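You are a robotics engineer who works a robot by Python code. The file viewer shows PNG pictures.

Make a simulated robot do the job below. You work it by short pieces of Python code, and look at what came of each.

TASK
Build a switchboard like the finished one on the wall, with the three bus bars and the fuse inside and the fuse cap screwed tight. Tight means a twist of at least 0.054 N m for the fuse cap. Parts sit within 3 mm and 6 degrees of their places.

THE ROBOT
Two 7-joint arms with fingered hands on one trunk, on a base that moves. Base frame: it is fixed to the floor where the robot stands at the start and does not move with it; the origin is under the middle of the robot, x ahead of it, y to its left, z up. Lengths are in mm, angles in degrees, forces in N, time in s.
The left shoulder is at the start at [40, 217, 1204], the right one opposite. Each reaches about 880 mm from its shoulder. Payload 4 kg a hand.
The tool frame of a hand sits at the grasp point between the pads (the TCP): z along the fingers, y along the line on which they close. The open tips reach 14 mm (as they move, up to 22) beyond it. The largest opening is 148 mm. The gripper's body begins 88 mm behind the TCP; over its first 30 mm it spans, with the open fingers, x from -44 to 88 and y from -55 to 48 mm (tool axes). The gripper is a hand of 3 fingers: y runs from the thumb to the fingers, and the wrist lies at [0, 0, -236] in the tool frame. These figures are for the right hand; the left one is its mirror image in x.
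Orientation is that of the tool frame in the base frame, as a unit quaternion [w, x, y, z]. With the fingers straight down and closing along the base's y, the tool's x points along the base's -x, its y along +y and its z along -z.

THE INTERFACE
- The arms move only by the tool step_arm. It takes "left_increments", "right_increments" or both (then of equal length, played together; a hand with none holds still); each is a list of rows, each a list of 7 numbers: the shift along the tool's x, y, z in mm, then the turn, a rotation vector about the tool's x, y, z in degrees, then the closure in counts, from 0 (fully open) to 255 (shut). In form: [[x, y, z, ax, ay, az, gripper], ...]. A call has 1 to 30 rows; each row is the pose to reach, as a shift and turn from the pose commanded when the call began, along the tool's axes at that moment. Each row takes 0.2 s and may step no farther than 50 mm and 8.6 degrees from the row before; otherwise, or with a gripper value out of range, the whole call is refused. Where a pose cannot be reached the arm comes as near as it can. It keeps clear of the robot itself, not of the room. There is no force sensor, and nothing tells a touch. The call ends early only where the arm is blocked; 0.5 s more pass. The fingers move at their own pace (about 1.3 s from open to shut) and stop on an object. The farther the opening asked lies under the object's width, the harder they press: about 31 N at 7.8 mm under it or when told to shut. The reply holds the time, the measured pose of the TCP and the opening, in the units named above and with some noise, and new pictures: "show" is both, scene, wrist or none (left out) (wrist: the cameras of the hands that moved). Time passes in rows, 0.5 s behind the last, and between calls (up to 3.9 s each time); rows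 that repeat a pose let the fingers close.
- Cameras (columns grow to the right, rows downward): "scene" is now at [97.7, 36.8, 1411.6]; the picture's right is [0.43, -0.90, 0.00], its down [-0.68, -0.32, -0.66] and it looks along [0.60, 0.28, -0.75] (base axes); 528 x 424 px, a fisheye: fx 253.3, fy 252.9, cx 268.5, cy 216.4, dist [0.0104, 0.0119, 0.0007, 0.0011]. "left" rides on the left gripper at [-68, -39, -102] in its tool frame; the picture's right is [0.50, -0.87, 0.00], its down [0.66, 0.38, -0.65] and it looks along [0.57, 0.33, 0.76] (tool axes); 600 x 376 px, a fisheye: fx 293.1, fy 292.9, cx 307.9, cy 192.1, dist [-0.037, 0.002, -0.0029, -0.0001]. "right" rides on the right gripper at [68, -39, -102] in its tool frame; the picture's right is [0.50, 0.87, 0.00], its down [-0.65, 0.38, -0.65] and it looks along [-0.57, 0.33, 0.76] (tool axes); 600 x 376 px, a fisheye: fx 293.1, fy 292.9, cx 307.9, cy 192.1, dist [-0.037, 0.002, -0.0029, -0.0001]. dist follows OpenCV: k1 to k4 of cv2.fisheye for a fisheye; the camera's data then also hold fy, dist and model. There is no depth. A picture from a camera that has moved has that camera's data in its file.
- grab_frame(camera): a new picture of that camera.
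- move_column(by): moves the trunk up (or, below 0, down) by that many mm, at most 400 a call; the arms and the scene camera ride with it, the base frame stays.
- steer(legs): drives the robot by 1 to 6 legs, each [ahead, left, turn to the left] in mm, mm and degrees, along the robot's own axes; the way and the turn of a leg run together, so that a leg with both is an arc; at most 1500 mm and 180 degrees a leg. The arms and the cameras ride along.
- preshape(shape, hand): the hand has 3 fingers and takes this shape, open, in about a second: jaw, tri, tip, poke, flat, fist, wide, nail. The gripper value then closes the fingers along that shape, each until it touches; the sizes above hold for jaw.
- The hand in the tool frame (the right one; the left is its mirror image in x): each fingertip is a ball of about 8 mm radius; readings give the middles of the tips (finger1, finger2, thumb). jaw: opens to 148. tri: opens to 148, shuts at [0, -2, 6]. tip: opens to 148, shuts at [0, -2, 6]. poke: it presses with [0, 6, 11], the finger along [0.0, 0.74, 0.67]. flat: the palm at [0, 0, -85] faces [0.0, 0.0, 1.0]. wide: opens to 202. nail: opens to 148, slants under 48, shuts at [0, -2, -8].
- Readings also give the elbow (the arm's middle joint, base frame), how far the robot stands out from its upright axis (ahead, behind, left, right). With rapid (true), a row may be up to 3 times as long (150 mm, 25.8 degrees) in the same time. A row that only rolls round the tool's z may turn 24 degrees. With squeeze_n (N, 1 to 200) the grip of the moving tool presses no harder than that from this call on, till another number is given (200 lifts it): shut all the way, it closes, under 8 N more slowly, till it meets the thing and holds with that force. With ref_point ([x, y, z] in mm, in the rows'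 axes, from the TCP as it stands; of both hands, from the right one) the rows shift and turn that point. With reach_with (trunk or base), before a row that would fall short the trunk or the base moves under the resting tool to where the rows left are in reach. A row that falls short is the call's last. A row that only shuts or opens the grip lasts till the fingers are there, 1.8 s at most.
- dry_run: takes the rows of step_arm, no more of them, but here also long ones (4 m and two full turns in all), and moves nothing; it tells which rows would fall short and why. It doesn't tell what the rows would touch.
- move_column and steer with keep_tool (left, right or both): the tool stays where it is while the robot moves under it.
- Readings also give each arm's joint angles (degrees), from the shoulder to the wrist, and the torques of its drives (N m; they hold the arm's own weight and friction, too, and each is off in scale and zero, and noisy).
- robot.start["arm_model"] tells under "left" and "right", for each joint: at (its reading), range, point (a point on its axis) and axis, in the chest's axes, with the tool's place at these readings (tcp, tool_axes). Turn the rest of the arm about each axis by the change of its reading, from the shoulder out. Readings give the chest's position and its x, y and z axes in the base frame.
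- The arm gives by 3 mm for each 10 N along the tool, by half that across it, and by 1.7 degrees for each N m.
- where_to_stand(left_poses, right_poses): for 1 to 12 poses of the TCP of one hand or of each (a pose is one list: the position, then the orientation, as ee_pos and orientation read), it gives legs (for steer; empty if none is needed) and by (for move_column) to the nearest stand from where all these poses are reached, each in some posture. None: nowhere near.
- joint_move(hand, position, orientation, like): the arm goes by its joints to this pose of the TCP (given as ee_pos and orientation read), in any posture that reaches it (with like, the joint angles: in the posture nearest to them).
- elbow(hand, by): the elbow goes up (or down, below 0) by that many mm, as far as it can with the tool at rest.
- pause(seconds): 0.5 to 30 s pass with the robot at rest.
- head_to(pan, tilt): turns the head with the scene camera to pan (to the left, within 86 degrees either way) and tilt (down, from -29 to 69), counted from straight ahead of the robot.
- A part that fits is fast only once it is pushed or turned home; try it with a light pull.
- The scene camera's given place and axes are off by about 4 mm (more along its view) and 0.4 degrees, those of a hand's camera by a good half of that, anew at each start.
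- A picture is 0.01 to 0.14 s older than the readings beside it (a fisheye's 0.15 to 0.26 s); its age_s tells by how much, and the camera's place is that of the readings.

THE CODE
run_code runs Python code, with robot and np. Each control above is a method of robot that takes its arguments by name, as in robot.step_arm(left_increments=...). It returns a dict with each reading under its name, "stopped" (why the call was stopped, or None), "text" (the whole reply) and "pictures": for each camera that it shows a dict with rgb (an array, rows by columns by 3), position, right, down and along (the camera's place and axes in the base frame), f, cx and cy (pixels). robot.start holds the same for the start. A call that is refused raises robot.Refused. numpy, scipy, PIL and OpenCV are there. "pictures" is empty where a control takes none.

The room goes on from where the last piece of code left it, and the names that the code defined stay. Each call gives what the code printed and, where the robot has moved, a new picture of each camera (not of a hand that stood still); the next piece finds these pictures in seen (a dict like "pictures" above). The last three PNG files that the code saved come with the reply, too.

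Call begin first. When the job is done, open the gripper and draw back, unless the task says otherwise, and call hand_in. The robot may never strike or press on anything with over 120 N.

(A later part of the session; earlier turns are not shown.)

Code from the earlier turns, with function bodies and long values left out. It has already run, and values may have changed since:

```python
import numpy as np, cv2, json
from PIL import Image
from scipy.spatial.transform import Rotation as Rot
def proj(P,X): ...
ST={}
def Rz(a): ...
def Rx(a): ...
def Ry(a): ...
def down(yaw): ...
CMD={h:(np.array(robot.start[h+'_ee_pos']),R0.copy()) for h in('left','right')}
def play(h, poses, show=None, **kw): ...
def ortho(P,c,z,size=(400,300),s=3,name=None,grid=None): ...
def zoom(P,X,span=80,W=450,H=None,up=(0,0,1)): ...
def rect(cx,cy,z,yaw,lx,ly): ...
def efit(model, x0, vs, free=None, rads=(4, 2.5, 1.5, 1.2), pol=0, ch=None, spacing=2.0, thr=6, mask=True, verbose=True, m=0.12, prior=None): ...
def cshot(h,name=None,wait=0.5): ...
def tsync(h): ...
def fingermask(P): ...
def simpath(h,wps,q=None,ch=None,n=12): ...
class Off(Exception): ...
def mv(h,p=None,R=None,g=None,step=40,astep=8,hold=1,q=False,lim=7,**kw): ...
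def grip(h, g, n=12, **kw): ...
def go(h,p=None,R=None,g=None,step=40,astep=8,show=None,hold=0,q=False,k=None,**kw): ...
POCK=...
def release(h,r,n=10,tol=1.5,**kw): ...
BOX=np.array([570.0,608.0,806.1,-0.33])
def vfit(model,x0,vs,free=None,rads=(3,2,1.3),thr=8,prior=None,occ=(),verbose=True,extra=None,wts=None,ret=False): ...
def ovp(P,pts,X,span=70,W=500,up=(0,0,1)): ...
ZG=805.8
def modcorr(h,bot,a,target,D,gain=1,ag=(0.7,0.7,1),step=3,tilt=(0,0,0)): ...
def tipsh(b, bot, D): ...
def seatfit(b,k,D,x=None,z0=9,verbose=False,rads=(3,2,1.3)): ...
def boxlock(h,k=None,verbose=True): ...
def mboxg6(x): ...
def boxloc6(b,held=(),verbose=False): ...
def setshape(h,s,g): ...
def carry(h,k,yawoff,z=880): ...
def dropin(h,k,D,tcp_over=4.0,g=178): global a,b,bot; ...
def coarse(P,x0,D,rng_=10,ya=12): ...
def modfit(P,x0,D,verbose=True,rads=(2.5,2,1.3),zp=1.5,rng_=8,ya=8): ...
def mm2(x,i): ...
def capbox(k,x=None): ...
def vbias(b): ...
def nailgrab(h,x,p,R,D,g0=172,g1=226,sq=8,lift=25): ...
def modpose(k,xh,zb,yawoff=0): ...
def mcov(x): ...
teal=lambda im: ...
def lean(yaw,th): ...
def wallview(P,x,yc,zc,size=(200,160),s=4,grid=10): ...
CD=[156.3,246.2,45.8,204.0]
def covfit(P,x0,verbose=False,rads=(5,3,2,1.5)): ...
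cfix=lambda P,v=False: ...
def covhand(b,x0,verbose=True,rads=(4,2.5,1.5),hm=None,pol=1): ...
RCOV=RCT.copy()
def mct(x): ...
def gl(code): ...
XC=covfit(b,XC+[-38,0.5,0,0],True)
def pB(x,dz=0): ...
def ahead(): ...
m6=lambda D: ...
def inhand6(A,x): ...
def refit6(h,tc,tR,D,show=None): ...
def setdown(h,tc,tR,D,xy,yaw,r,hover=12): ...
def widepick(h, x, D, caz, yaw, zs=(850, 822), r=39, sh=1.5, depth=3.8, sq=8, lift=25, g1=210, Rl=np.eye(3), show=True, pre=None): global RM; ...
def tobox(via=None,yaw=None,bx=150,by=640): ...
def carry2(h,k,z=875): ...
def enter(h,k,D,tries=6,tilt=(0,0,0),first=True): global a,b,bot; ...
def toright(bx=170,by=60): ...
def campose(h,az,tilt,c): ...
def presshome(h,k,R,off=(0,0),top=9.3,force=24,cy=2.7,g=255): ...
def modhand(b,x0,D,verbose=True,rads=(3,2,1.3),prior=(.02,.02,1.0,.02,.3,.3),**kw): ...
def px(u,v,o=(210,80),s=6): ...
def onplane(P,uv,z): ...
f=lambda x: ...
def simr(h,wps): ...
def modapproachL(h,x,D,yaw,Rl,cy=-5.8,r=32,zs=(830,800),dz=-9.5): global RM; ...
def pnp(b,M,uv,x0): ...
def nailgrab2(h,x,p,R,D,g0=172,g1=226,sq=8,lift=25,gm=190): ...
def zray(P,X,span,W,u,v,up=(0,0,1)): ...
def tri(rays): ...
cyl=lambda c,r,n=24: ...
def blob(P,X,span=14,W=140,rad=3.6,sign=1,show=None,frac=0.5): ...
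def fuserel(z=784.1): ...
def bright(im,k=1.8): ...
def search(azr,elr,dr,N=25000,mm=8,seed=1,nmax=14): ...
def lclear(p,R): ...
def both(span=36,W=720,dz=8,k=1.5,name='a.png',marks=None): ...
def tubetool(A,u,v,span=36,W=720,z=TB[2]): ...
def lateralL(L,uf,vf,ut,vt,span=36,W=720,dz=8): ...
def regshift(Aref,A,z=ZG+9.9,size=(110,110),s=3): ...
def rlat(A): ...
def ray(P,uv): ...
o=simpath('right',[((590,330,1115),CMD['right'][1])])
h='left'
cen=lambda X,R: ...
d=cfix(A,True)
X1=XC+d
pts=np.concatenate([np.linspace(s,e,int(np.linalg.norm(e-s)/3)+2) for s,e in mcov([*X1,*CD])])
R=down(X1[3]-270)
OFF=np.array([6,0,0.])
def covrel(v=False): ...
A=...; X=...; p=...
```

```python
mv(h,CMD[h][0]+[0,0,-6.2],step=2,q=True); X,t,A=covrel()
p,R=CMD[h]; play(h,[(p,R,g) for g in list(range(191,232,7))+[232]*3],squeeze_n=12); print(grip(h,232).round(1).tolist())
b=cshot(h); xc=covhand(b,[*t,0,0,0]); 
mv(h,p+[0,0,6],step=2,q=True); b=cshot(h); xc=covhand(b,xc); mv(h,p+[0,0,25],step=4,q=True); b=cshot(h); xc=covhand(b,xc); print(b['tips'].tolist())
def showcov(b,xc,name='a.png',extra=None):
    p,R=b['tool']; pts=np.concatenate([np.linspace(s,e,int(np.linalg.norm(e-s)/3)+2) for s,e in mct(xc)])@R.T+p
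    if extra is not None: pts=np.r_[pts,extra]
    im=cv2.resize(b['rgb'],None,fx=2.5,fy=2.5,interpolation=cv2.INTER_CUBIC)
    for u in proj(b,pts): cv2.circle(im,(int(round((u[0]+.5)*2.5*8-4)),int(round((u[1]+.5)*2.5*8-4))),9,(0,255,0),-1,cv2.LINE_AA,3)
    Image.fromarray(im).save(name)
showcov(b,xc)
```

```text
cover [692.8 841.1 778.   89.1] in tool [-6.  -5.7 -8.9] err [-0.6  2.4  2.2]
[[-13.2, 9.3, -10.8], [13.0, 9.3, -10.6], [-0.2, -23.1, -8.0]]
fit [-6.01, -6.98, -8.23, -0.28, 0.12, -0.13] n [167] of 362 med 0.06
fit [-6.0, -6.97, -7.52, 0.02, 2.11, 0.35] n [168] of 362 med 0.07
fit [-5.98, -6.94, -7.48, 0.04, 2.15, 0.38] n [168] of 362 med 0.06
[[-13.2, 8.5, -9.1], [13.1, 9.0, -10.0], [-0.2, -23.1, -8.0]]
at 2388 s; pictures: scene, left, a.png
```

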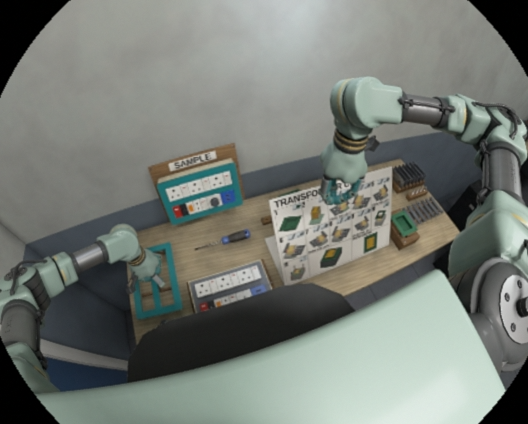

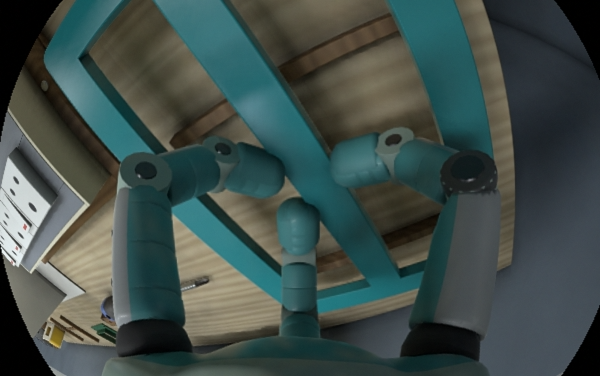

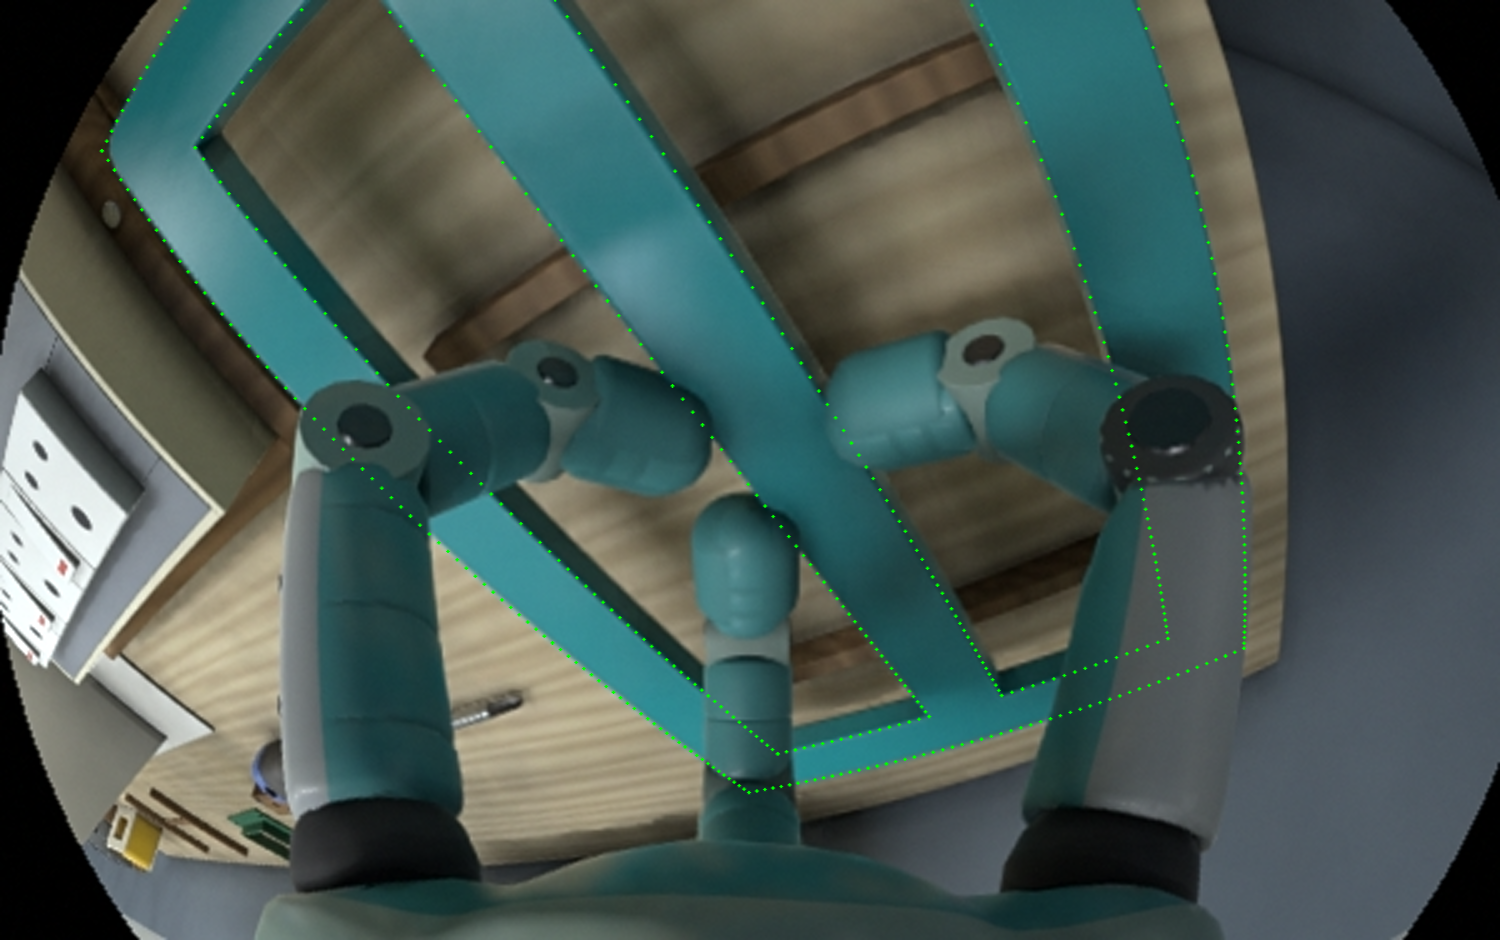

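```python
def Rcov(xc): return Rx(xc[4])@Ry(xc[5])@Rz(xc[3])@RCOV
def covpose(xc,c,yaw): R=Rz(yaw)@Rcov(xc).T; return np.array(c,float)-R@xc[:3],R
p0,R=CMD[h]; print(np.degrees(np.arctan2(*(R@Rcov(xc))[[1,0],0])))
mv(h,[p0[0]-10,p0[1],850],step=10,q=True)
p,R=covpose(xc,[625,745,858],45); mv(h,p,R,step=12,astep=4,q=True)
p,R=covpose(xc,[585,660,858],BOX[3]); mv(h,p,R,step=12,astep=4,q=True)
b=cshot(h); xc=covhand(b,xc)
p,R=covpose(xc,[BOX[0],BOX[1],852],BOX[3]); mv(h,p,R,step=10,astep=3)
b=cshot(h); xc=covhand(b,xc)
HOLES=np.array([[33*POCK[k][0]+dx,22.5*POCK[k][1]+dy,ZG+9.9-806.1] for k in('S1','S2','S3') for dx,dy in((10.5,0),(-9.4,9.4),(-9.4,-9.4))])
showcov(b,xc,extra=BOX[:3]+HOLES@Rz(BOX[3]).T)
```

```text
-90.86752044292079
fit [-6.41, -7.0, -7.31, -0.08, 3.18, 0.33] n [170] of 362 med 0.14
left to [577.4 614.3 845.1] err [-1.9  2.2  2.4] [-0.1  0.   0.1] w 24.6 j [64, 14, -108, 105, 82, -90, 127] t 2403.6
fit [-6.3, -6.94, -7.34, 0.01, 3.25, 0.26] n [165] of 362 med 0.17
at 2404 s; pictures: scene, left, a.png
```

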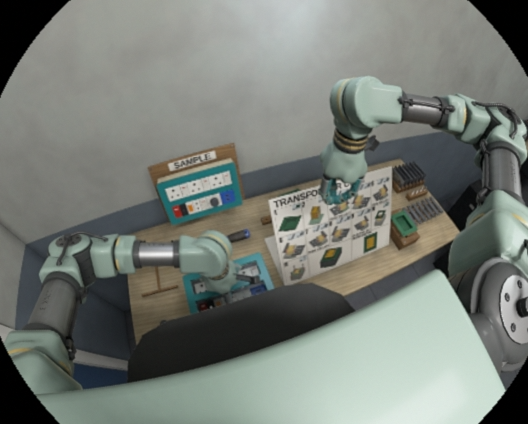

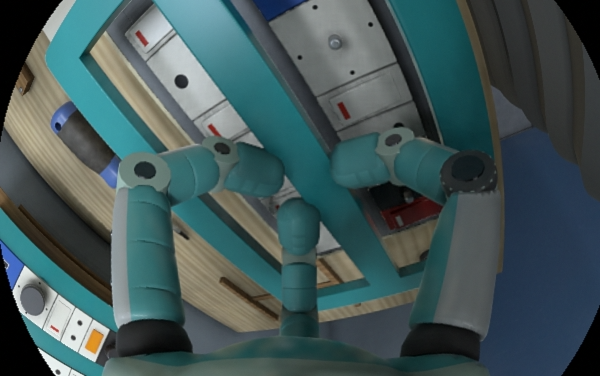

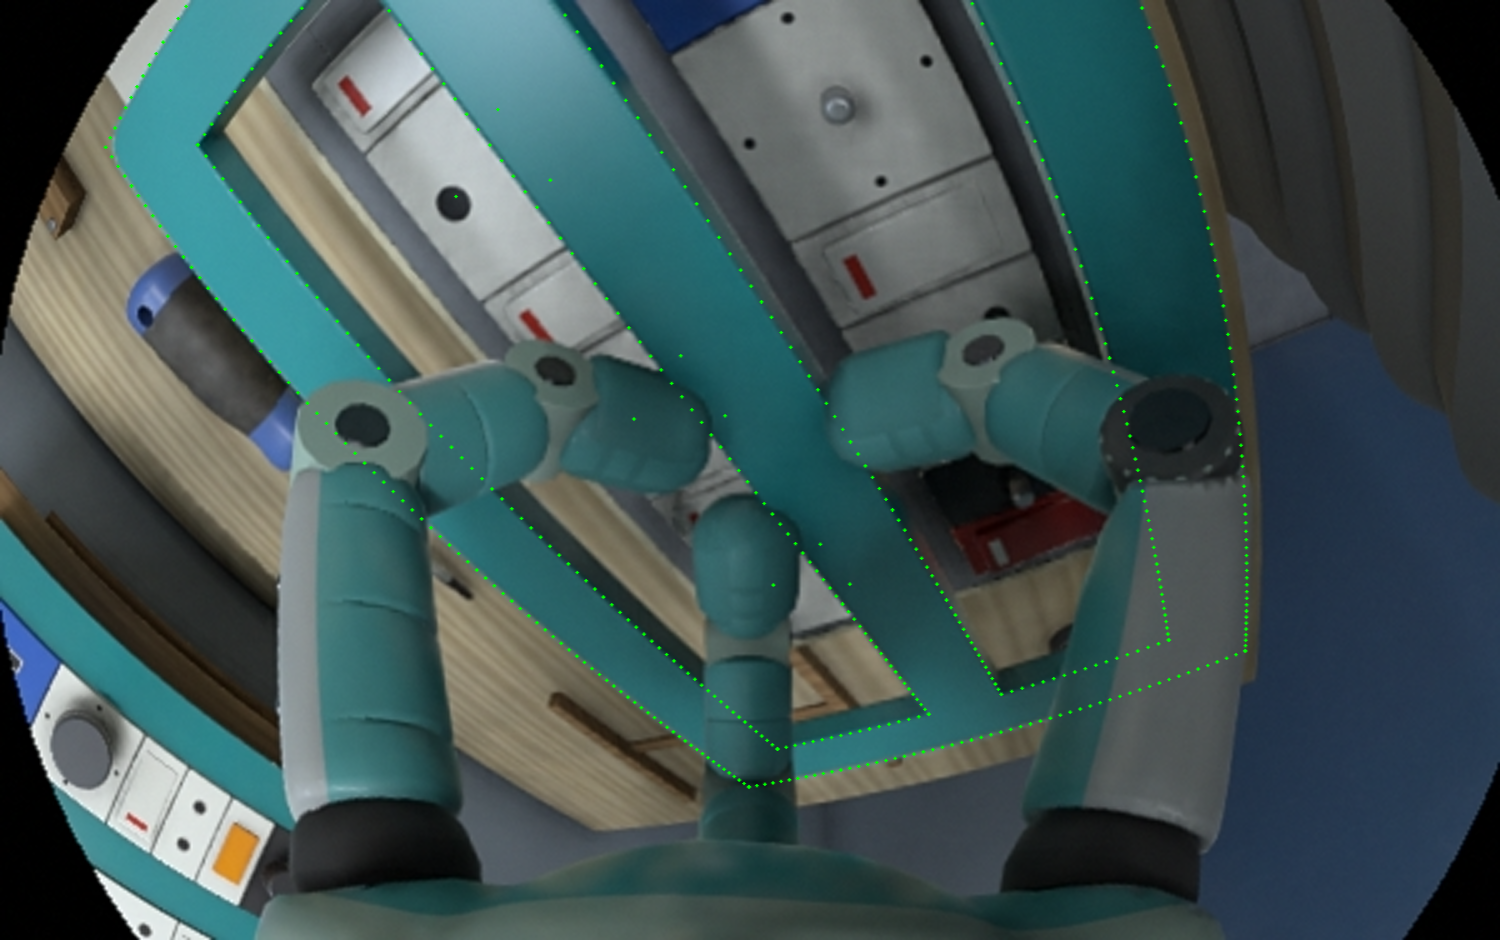

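```python
TC=6.3
def covboxes(c,Rw,grow=0):
    L=[((0,0),(20.2,246.2)),((67,0),(22.3,246.2)),((-67,0),(22.3,246.2)),((0,112.5),(156.3,21.1)),((0,-112.5),(156.3,21.1))]
    return [(c+Rw@np.array([o[0],o[1],-TC/2]),Rw,np.array([d[0],d[1],TC])+grow) for o,d in L]
def rows(x,i=0):
    R=Rz(x[3]); return [(np.array(x[:3])+R@np.array([33*r,0,ZG-806.1+5.1]),R,[44.0,201.5,9.6]) for r in (1,-1)]
def covbox(b,x0=None,v=True,name='a.png'):
    global xc
    xc=covhand(b,xc,verbose=v); p,R=b['tool']; c=p+R@xc[:3]; Rw=R@Rcov(xc)
    Q=dict(b); Q['hm']=fingermask(b); x0=BOX if x0 is None else x0
    x=vfit(rows,x0,[Q],rads=(5,3,2,1.3),occ=covboxes(c,Rw,1.6),verbose=v,prior=[.02,.02,.3,.02],extra=lambda X:X[:,2]>x0[2]+8)
    Rb=Rz(x[3]); o=np.array(x[:3])+[0,0,ZG+9.9-806.1]; Rr=Rb.T@Rw
    if Rr[0,0]<0: Rr=Rr@Rz(180)
    a=np.degrees(Rot.from_matrix(Rr).as_rotvec()); u=Rb.T@(c-Rw[:,2]*TC-o)
    print('underside centre over cap tops',u.round(2),'ang',a.round(2),'frame',(x-BOX).round(1),'err',(p-CMD[h][0]).round(1),'xc',xc.round(1))
    if name: showcov(b,xc,name,extra=vfit.pts[0])
    return u,a,x
u,a,XB=covbox(b); print(len(vfit.pts[0]))
```

```text
fit [-6.3, -6.93, -7.34, 0.01, 3.25, 0.26] n [165] of 362 med 0.17
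vfit [570.34, 608.95, 806.73, -0.31] n [(72, 181)] med 0.09
underside centre over cap tops [-1.8  1.7 32.3] ang [-0.2  0.1  0. ] frame [ 0.3  0.9  0.6 -0. ] err [-1.5  2.6  2.9] xc [-6.3 -6.9 -7.3  0.   3.3  0.3]
72
at 2404 s; pictures: a.png
```

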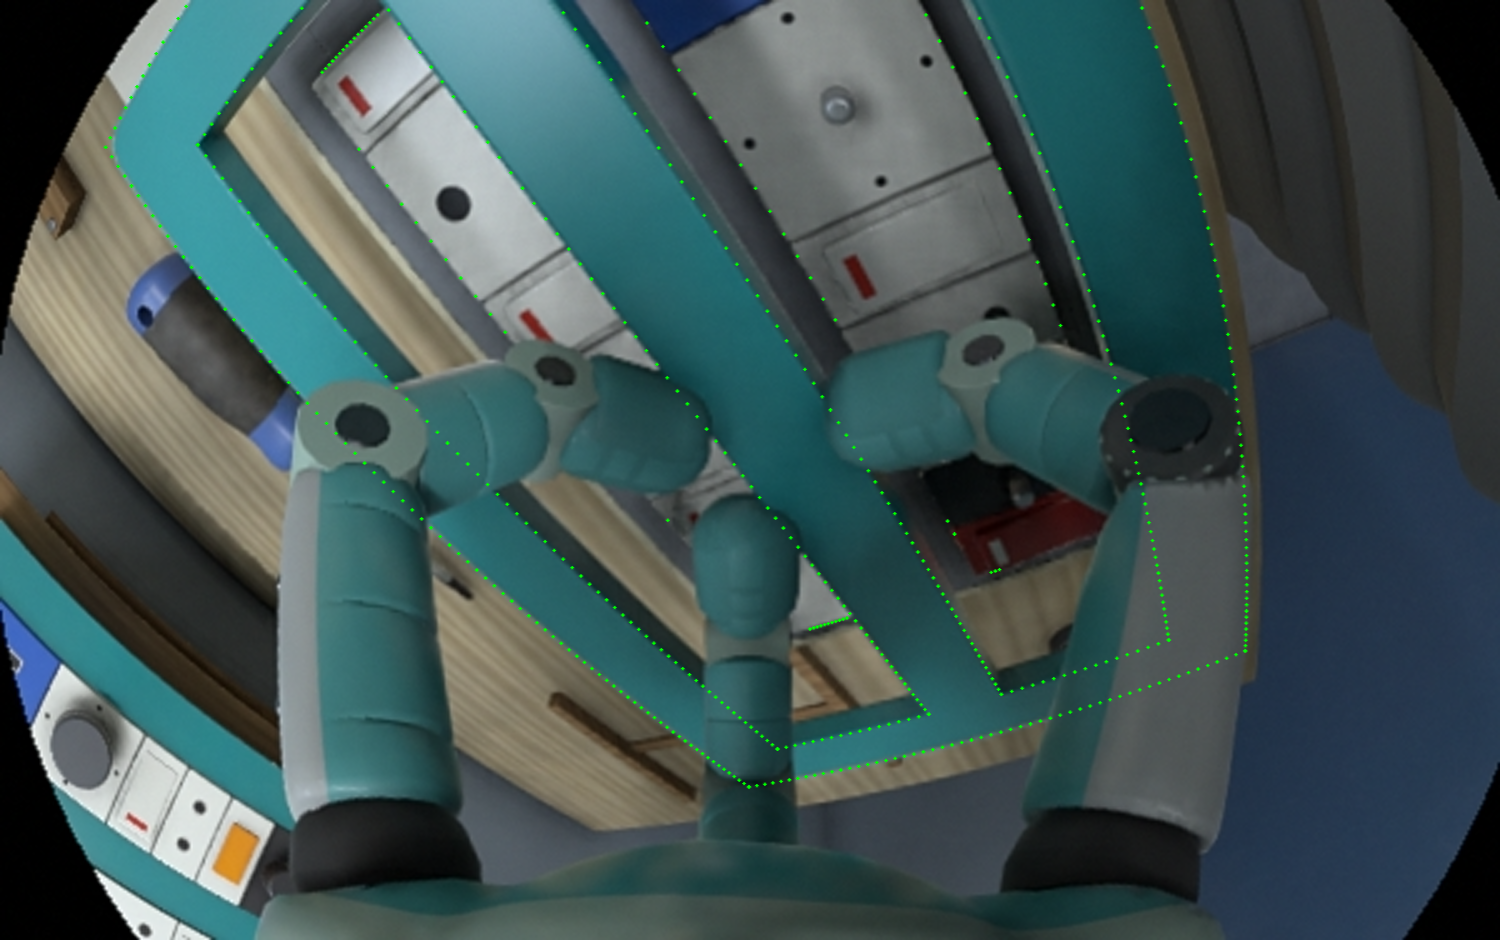

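```python
def covcorr(u,a,tu,ta,gain=0.85,ag=0.9,step=3):
    p,R=CMD[h]; cb=xc[:3]-Rcov(xc)[:,2]*TC; c=p+R@cb
    R2=Rot.from_rotvec(-np.radians((a-np.array(ta))*ag)).as_matrix()@R; d=(u-np.array(tu))*np.array([gain,gain,0.95])
    return go(h,c-Rz(BOX[3])@d-R2@cb,R2,step=step,astep=1.5,hold=1,q=True)
covcorr(u,a,[0.3,0,16],[0,4,0],ag=1); b=cshot(h); u,a,XB=covbox(b,XB,name=None)
covcorr(u,a,[0.3,0,9.5],[0,5,0]); b=cshot(h); u,a,XB=covbox(b,XB); print(len(vfit.pts[0]),b['tips'].tolist())
```

```text
fit [-6.33, -6.95, -7.38, 0.02, 3.37, 0.25] n [166] of 362 med 0.19
vfit [570.23, 609.02, 805.49, -0.47] n [(86, 196)] med 0.13
underside centre over cap tops [-0.5 -0.2 16.6] ang [0.2 4.  0.2] frame [ 0.2  1.  -0.6 -0.2] err [-2.1  2.3  1.4] xc [-6.3 -6.9 -7.4  0.   3.4  0.2]
fit [-6.38, -6.94, -7.3, -0.03, 3.37, 0.25] n [173] of 362 med 0.18
vfit [570.98, 609.3, 805.44, -0.47] n [(91, 199)] med 0.09
underside centre over cap tops [1.  0.1 9.8] ang [-0.   4.8  0.1] frame [ 1.   1.3 -0.7 -0.2] err [-0.6  2.7  1.4] xc [-6.4 -6.9 -7.3 -0.   3.4  0.3]
91 [[-14.2, 9.4, -9.4], [13.1, 9.0, -10.0], [-0.2, -23.1, -8.0]]
at 2408 s; pictures: scene, left, a.png
```

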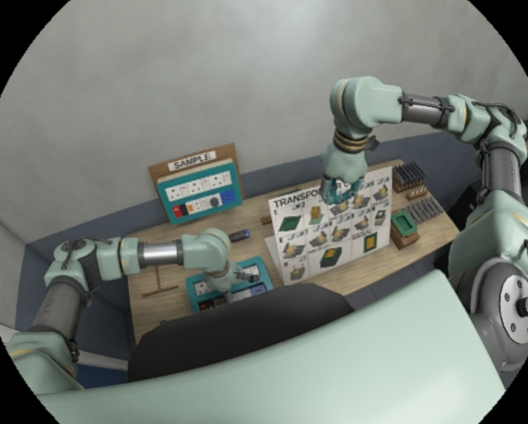

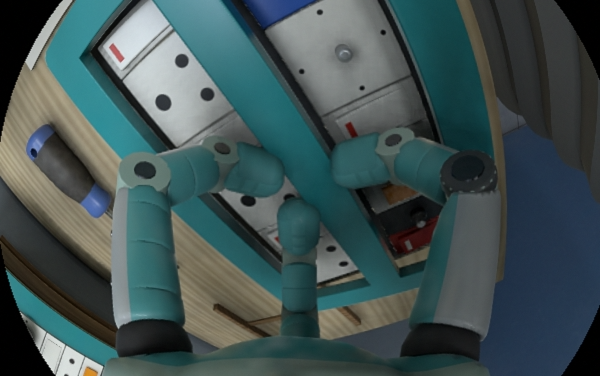

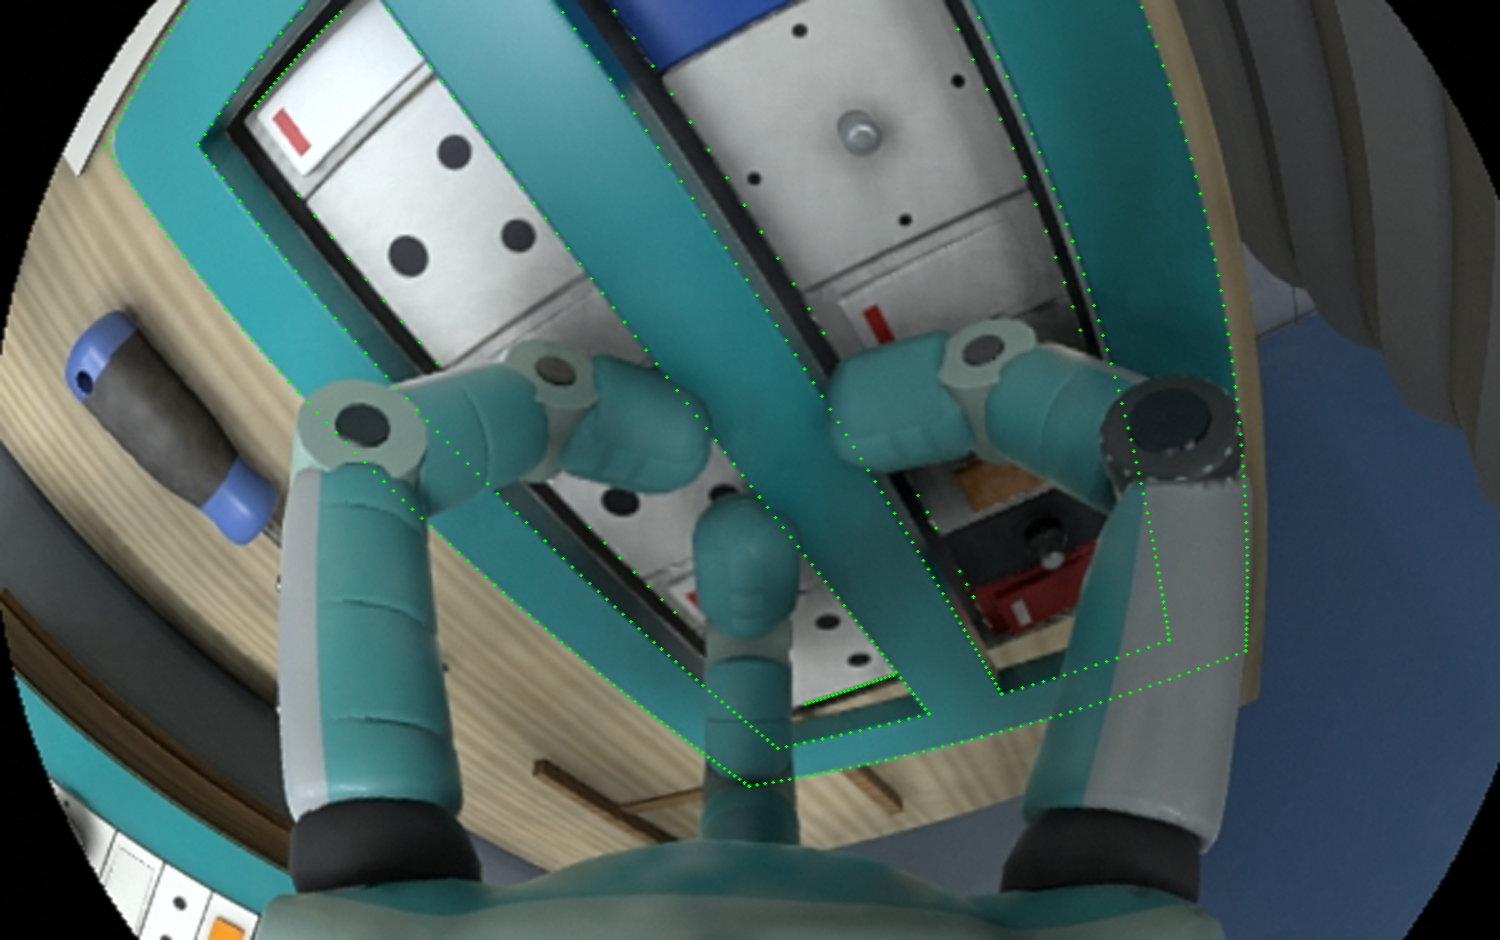

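```python
p,R=b['tool']; c=p+R@xc[:3]; Rw=R@Rcov(xc)
cn=c+Rw@np.array([55.9,-102,0]); pts=np.array([cn-Rw[:,2]*t for t in (0,3,6,9)])
Image.fromarray(ovp(b,pts,cn,40,600)).save('b.png')
covcorr(u,a,[0.4,0,6.5],[0,5,0],gain=0.7,step=1.5); b=cshot(h); u,a,XB=covbox(b,XB); print(b['tips'].tolist())
```

```text
fit [-6.32, -6.94, -7.33, 0.01, 3.4, 0.23] n [173] of 362 med 0.21
vfit [570.56, 608.53, 805.67, -0.46] n [(92, 202)] med 0.09
underside centre over cap tops [0.3 0.3 7.3] ang [ 0.1  5.3 -0.4] frame [ 0.6  0.5 -0.4 -0.2] err [-1.2  2.1  2.2] xc [-6.3 -6.9 -7.3  0.   3.4  0.2]
[[-14.2, 9.4, -9.4], [13.1, 9.0, -10.0], [-0.2, -23.1, -8.0]]
at 2409 s; pictures: scene, b.png, a.png
```

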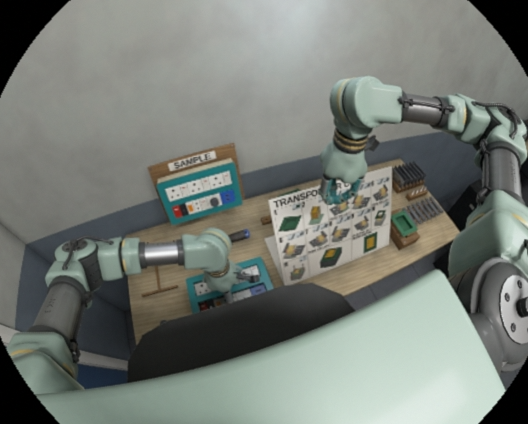

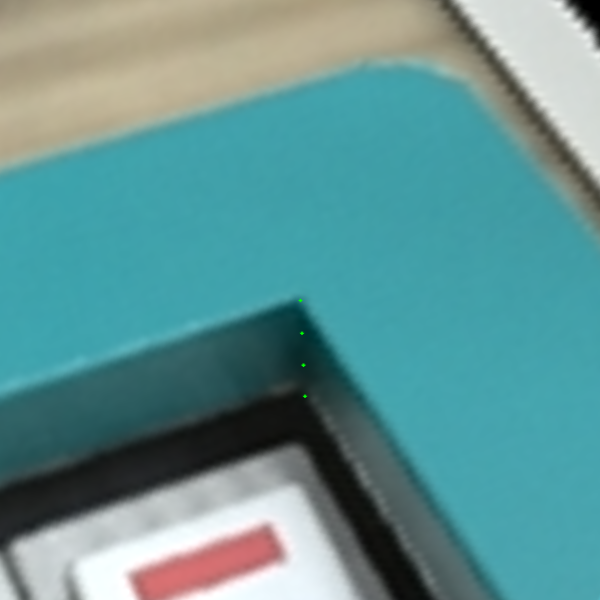

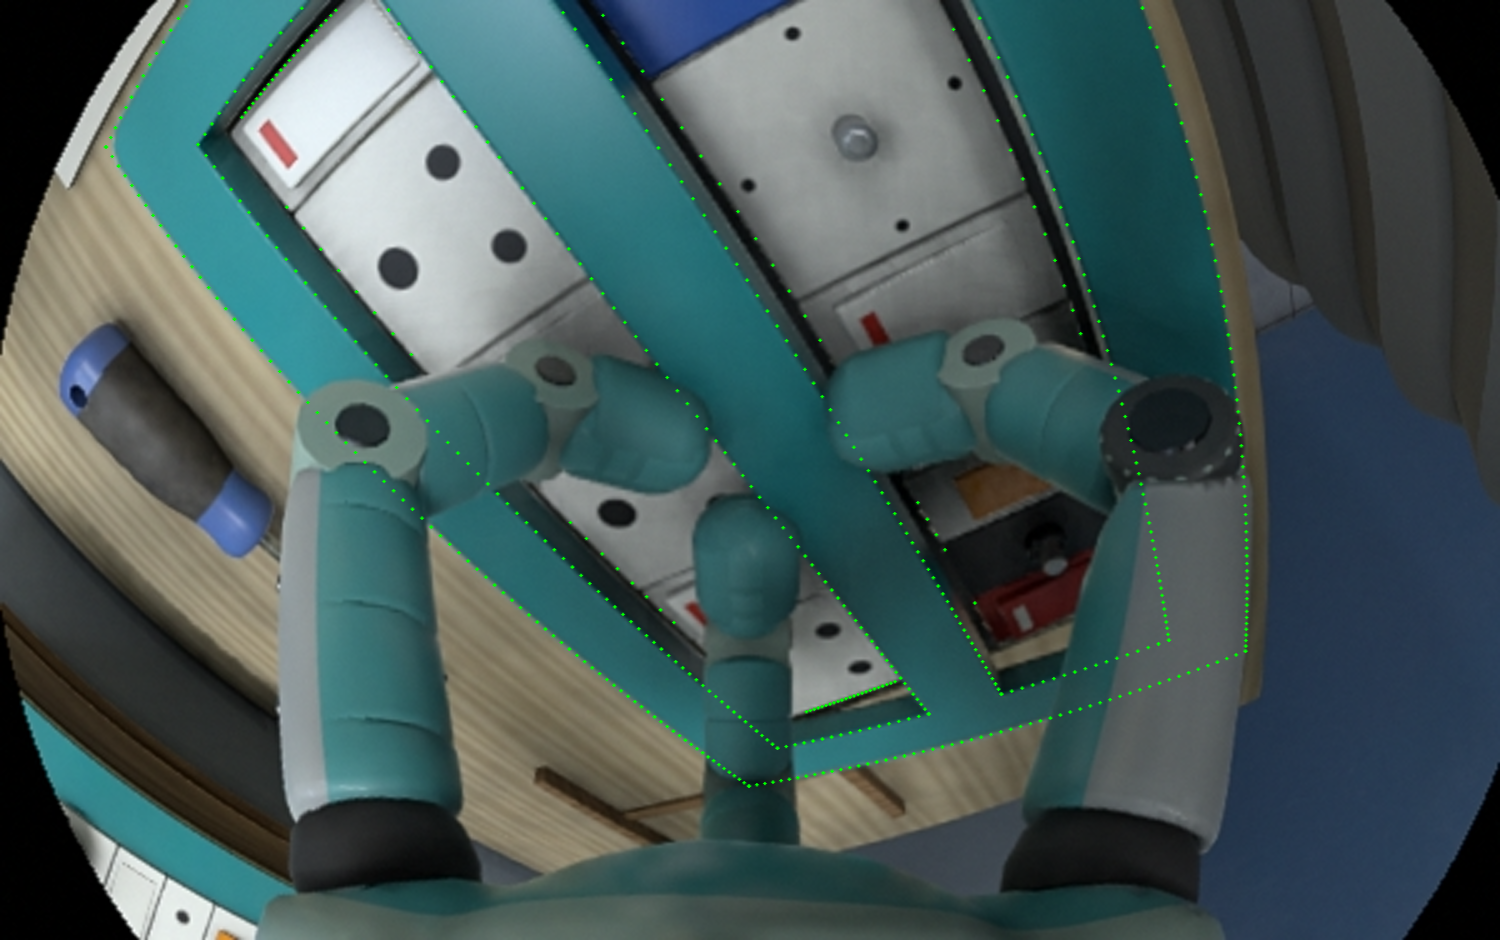

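```python
TC=8.0; u,a,XB=covbox(b,XB,v=False,name=None)
covcorr(u,a,[0.5,0,u[2]+0.3],[0,5,0],gain=0.7,ag=0.8,step=1.5); b=cshot(h); u,a,XB=covbox(b,XB,v=False,name=None)
covcorr(u,a,[0.4,0,2.2],[0,5,0],gain=0.5,ag=0.4,step=0.9); b=cshot(h); u,a,XB=covbox(b,XB); print(b['tips'].tolist())
```

```text
underside centre over cap tops [0.2 0.3 5.6] ang [ 0.1  5.3 -0.5] frame [ 0.6  0.5 -0.4 -0.1] err [-1.2  2.1  2.2] xc [-6.3 -6.9 -7.3  0.   3.4  0.2]
underside centre over cap tops [0.7 0.4 5.1] ang [-0.1  5.   0. ] frame [ 0.7  0.4 -0.4 -0. ] err [-0.7  2.4  1.5] xc [-6.3 -7.  -7.3 -0.   3.4  0.2]
fit [-6.33, -6.96, -7.33, -0.01, 3.39, 0.25] n [174] of 362 med 0.2
vfit [570.46, 609.1, 805.83, -0.55] n [(71, 179)] med 0.12
underside centre over cap tops [ 0.9 -0.8  2.5] ang [-0.1  4.9  0.2] frame [ 0.5  1.1 -0.3 -0.3] err [-0.7  2.   1.8] xc [-6.3 -7.  -7.3 -0.   3.4  0.3]
[[-14.2, 9.4, -9.4], [13.1, 9.0, -10.0], [-0.2, -23.1, -8.0]]
at 2412 s; pictures: scene, a.png
```

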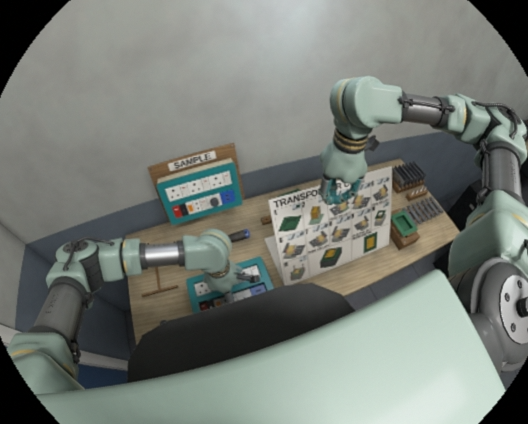

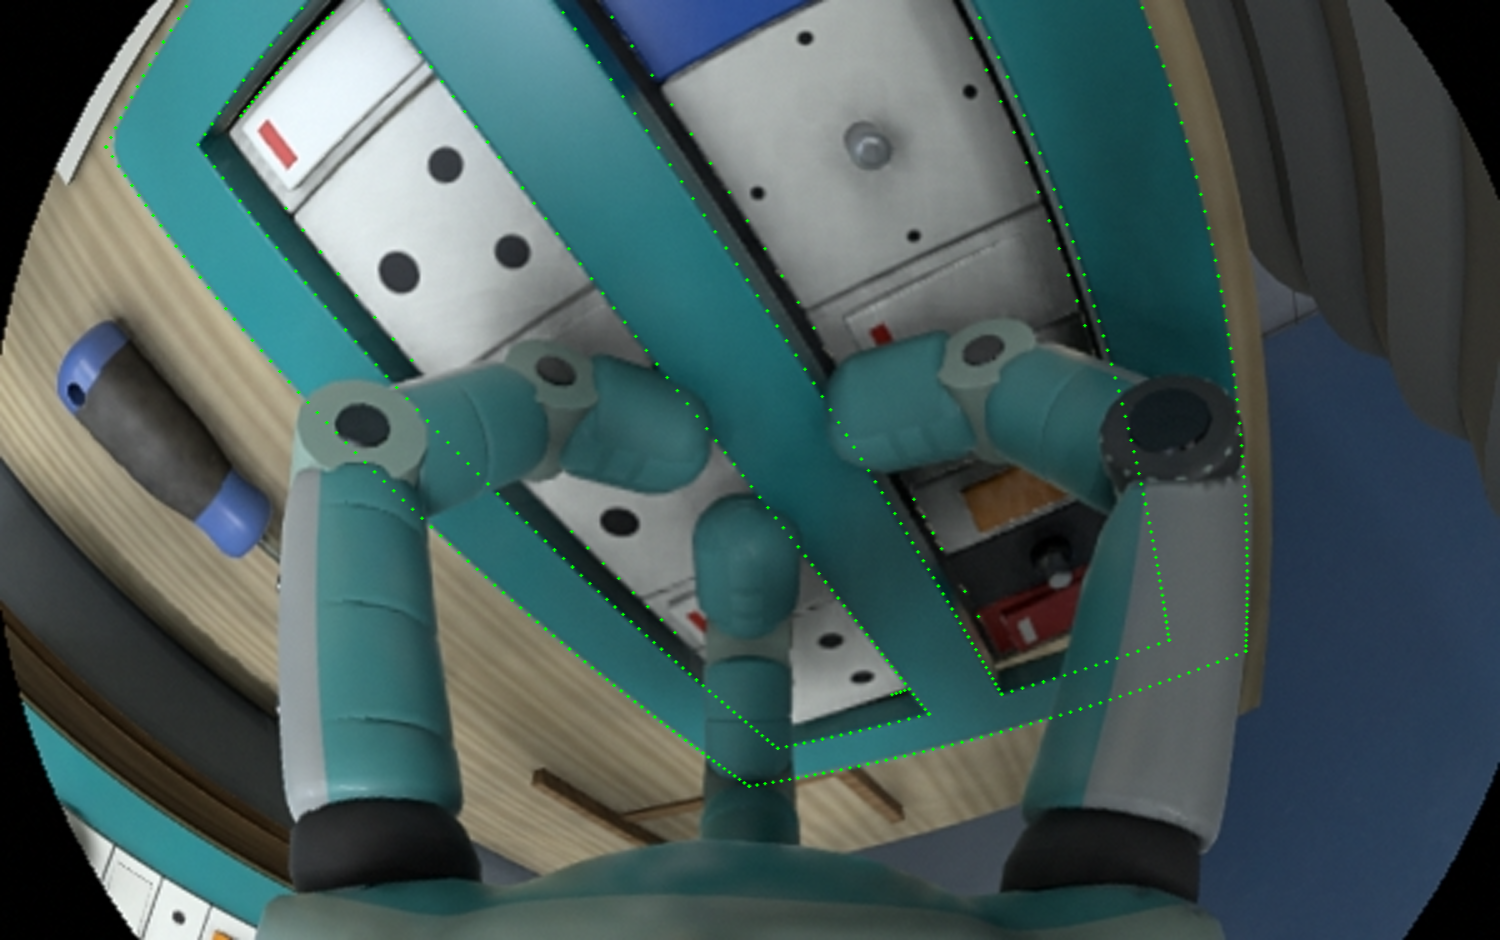

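```python
covcorr(u,a,[0.15,0,1.2],[0,4.6,0],gain=0.7,ag=0.6,step=0.7); b=cshot(h); u,a,XB=covbox(b,XB,name=None); print(b['tips'].tolist())
if abs(u[0]-0.15)>0.55 or abs(u[1])>0.7:
    covcorr(u,a,[0.15,0,u[2]],[0,4.6,0],gain=0.7,ag=0.3,step=0.7); b=cshot(h); u,a,XB=covbox(b,XB,name=None)
assert abs(u[0])<0.9 and abs(u[1])<1.0
print(release(h,27,tol=2.5)); p0,R=CMD[h]
mv(h,p0+[0,0,14],step=3,q=True); mv(h,p0+[0,0,60],down(-90),step=10,q=True)
b=cshot(h); Image.fromarray(b['rgb']).resize((1500,940),Image.BICUBIC).save('a.png')
```

```text
fit [-6.32, -6.98, -7.34, -0.02, 3.38, 0.24] n [174] of 362 med 0.2
vfit [571.69, 608.99, 805.11, -0.58] n [(91, 204)] med 0.12
underside centre over cap tops [ 0.3 -0.2  2.3] ang [0.1 4.9 0.2] frame [ 1.7  1.  -1.  -0.3] err [0.6 2.  2. ] xc [-6.3 -7.  -7.3 -0.   3.4  0.2]
[[-14.2, 9.4, -9.4], [13.1, 9.0, -10.0], [-0.2, -23.1, -8.0]]
release [26.6 26.5 27.9] 0
True
at 2418 s; pictures: scene, left, a.png
```

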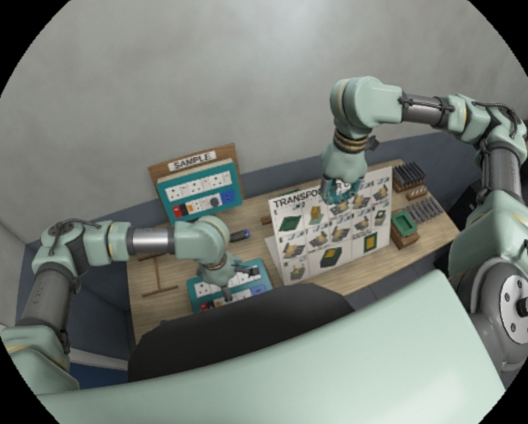

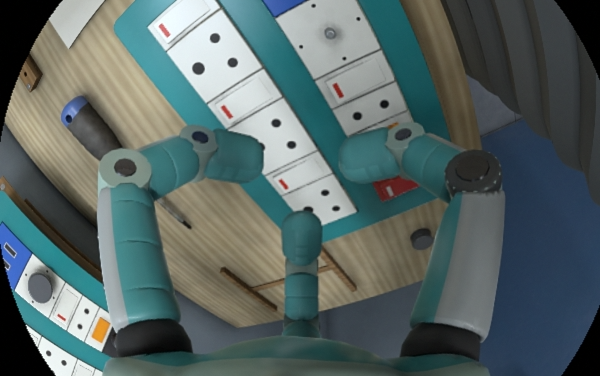

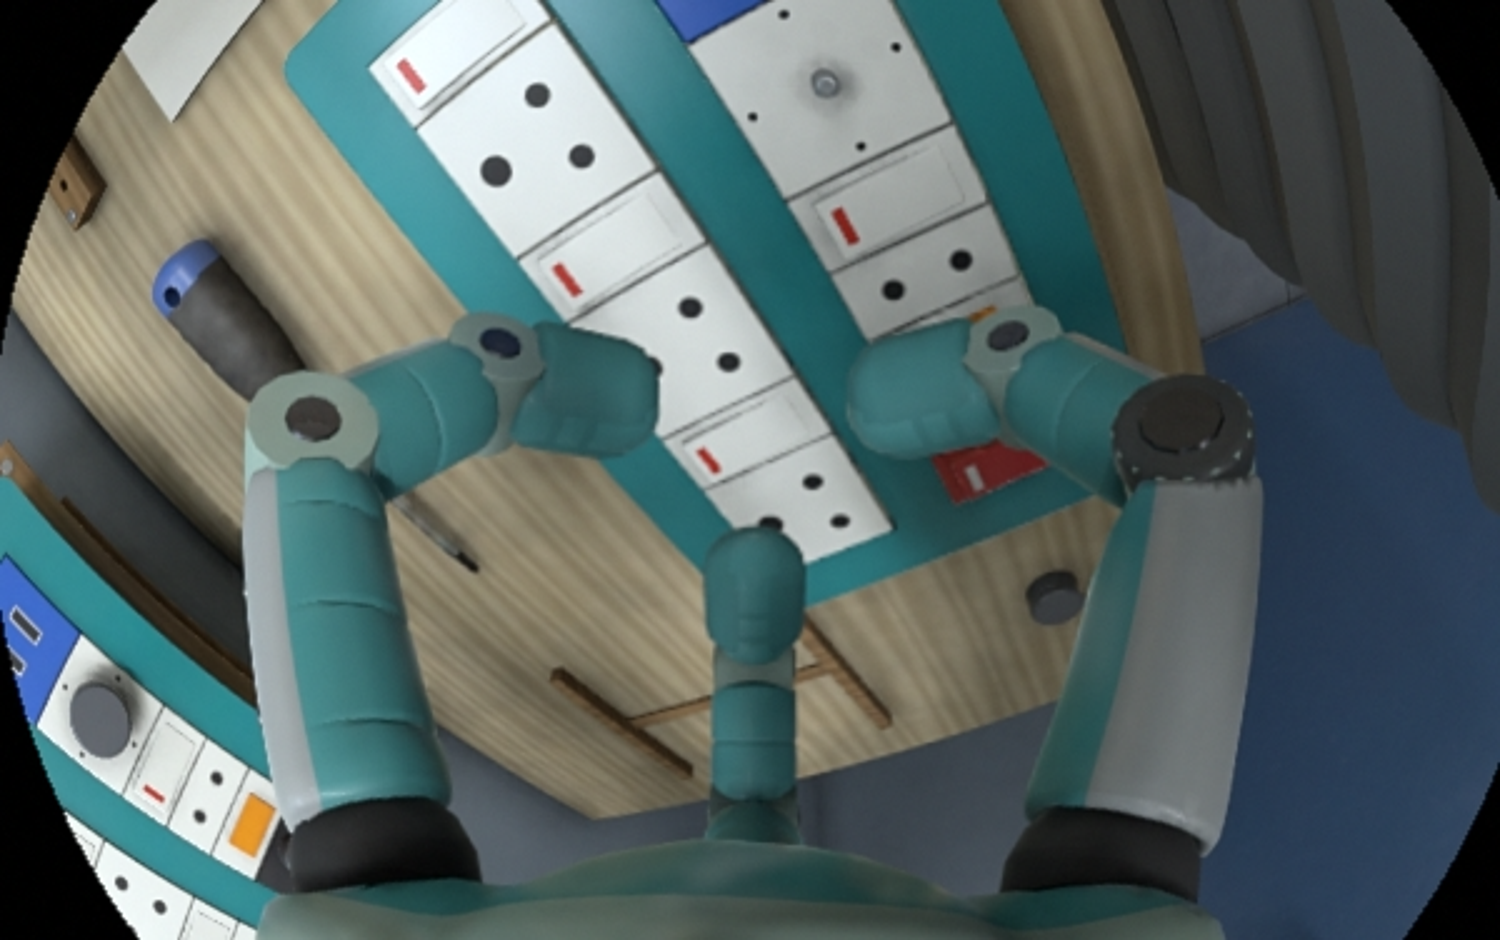

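```python
def mcov6(x):
    R=Rx(x[4])@Ry(x[5])@Rz(x[3]); c=np.array(x[:3]); return [(c+R@a,c+R@e) for a,e in rect(0,0,0,0,CD[0],CD[1])]
def covlock(b,v=True,z0=814.1):
    Q=dict(b); Q['hm']=fingermask(b); return efit(lambda x:mcov([*x,*CD]),[BOX[0],BOX[1],z0,BOX[3]],[Q],pol=1,ch=teal,rads=(5,3,2,1.5),spacing=4,verbose=v)
def rowloc(b,v=True):
    Q=dict(b); Q['hm']=fingermask(b); return vfit(rows,BOX,[Q],rads=(5,3,2,1.3),verbose=v,prior=[.02,.02,.1,.02],extra=lambda X:X[:,2]>815)
mv(h,[575,608,900],down(-180),astep=7,q=True); grip(h,255); setshape(h,'jaw',255)
b=cshot(h); xcv=covlock(b); xr=rowloc(b); print('cover top over grid',xcv[2]-xr[2]+0.3)
def pressat(h,xy,ztop,force,R=None,n=7,lock=None):
    zc=ztop+15.0; mv(h,[xy[0],xy[1],zc+14],R,step=15,q=True)
    b=cshot(h); d=(lock(b) if lock else np.zeros(3)); p=b['tool'][0]-d; CMD[h]=(p,CMD[h][1]); print('  lock',np.round(d,1))
    mv(h,[xy[0],xy[1],zc+3],step=4,q=True); z=zc-3
    for i in range(n):
        r=go(h,[xy[0],xy[1],z],step=1.5,hold=1,q=True)
        if r['stopped']: tsync(h); raise Off('stopped')
        b=cshot(h); d=(lock(b) if lock else np.zeros(3)); p=b['tool'][0]-d; F=(p[2]-z)/0.3; print('  press z %.1f true'%z,p.round(1),'F %.0f'%F,'lock',np.round(d,1))
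        if F>force-2: break
        z-=min(4,(force-F)*0.3+0.3)
    mv(h,[xy[0],xy[1],zc+22],step=6,q=True)
rl=lambda b:(rowloc(b,False)-BOX)[:3]
pressat(h,BOX[:2],814.1,34,down(-180),lock=rl)
mv(h,[575,608,900],step=20,q=True); b=cshot(h); xcv=covlock(b); xr=rowloc(b); print('cover top over grid',xcv[2]-xr[2]+0.3)
```

```text
fit [570.32, 608.06, 813.52, -0.3] n [181] of 362 med 0.22
vfit [570.59, 607.46, 806.02, -0.47] n [(133, 206)] med 0.07
cover top over grid 7.801992886445919
  lock [0.1 0.4 1.3]
  press z 826.1 true [570.2 607.2 829.9] F 13 lock [ 0.9  1.1 -0.3]
  press z 822.1 true [570.4 606.7 829.4] F 24 lock [ 1.   1.  -0.3]
  press z 818.9 true [570.4 606.6 829.3] F 34 lock [1.8 0.6 0.6]
fit [570.18, 609.55, 813.07, -0.32] n [184] of 362 med 0.22
vfit [570.4, 609.4, 805.62, -0.55] n [(135, 206)] med 0.08
cover top over grid 7.757252636247858
at 2445 s; pictures: scene, left
```

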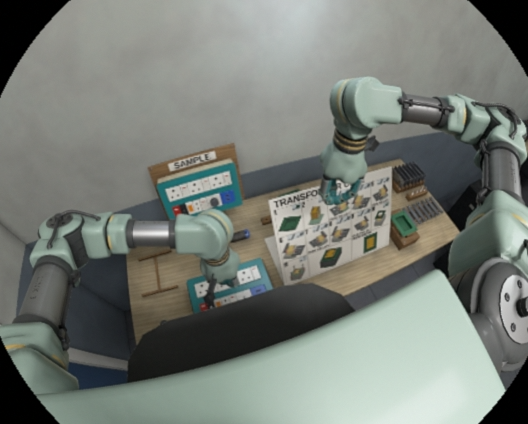

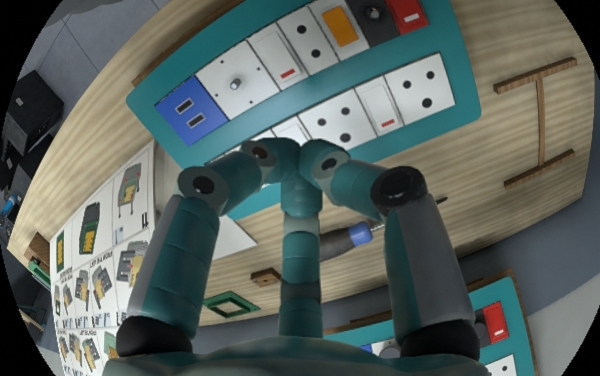

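```python
Rp=Rx(-45)@down(-180); print(Rp.round(2)); PT=np.array([572,745.8,811.7])
wps=[((572,790,900),Rp),(PT+[0,20,0],Rp),(PT,Rp)]; o=simpath(h,wps); print(o); assert max(q[0] for q in o)<2
mv(h,[572,780,900],step=25,q=True); mv(h,*wps[0],astep=6,q=True); mv(h,PT+[0,14,20],step=15,q=True)
b=cshot(h); xcv=covlock(b,z0=813.8); print(b['tool'][0]-CMD[h][0])
d=xcv[:3]-[BOX[0],BOX[1],813.8]; CMD[h]=(b['tool'][0]-d,Rp); mv(h,PT+[0,5,0],step=5,q=True)
b0=cshot(h); xcv=covlock(b0,z0=813.8); print('true tool',b0['tool'][0]-(xcv[:3]-[BOX[0],BOX[1],813.8]))
Image.fromarray(zoom(b0,[545,731,800],130,1000,700)).save('a.png')
```

```text
[[ 1.   0.   0. ]
 [ 0.  -0.7 -0.7]
 [-0.   0.7 -0.7]]
[(0, [48, 62, -88, 107, 117, -40, -61], [407.0, 1133.0, 1207.0]), (0, [39, 52, -87, 93, 119, -36, -72], [419.0, 1094.0, 1147.0]), (0, [40, 50, -89, 95, 114, -33, -68], [428.0, 1086.0, 1144.0])]
fit [570.72, 606.45, 813.34, -0.63] n [213] of 362 med 0.26
[ 0.5 -0.3  0.1]
fit [570.72, 607.67, 813.0, -0.77] n [173] of 362 med 0.19
true tool [571.9 750.5 811.7]
at 2453 s; pictures: scene, left, a.png
```

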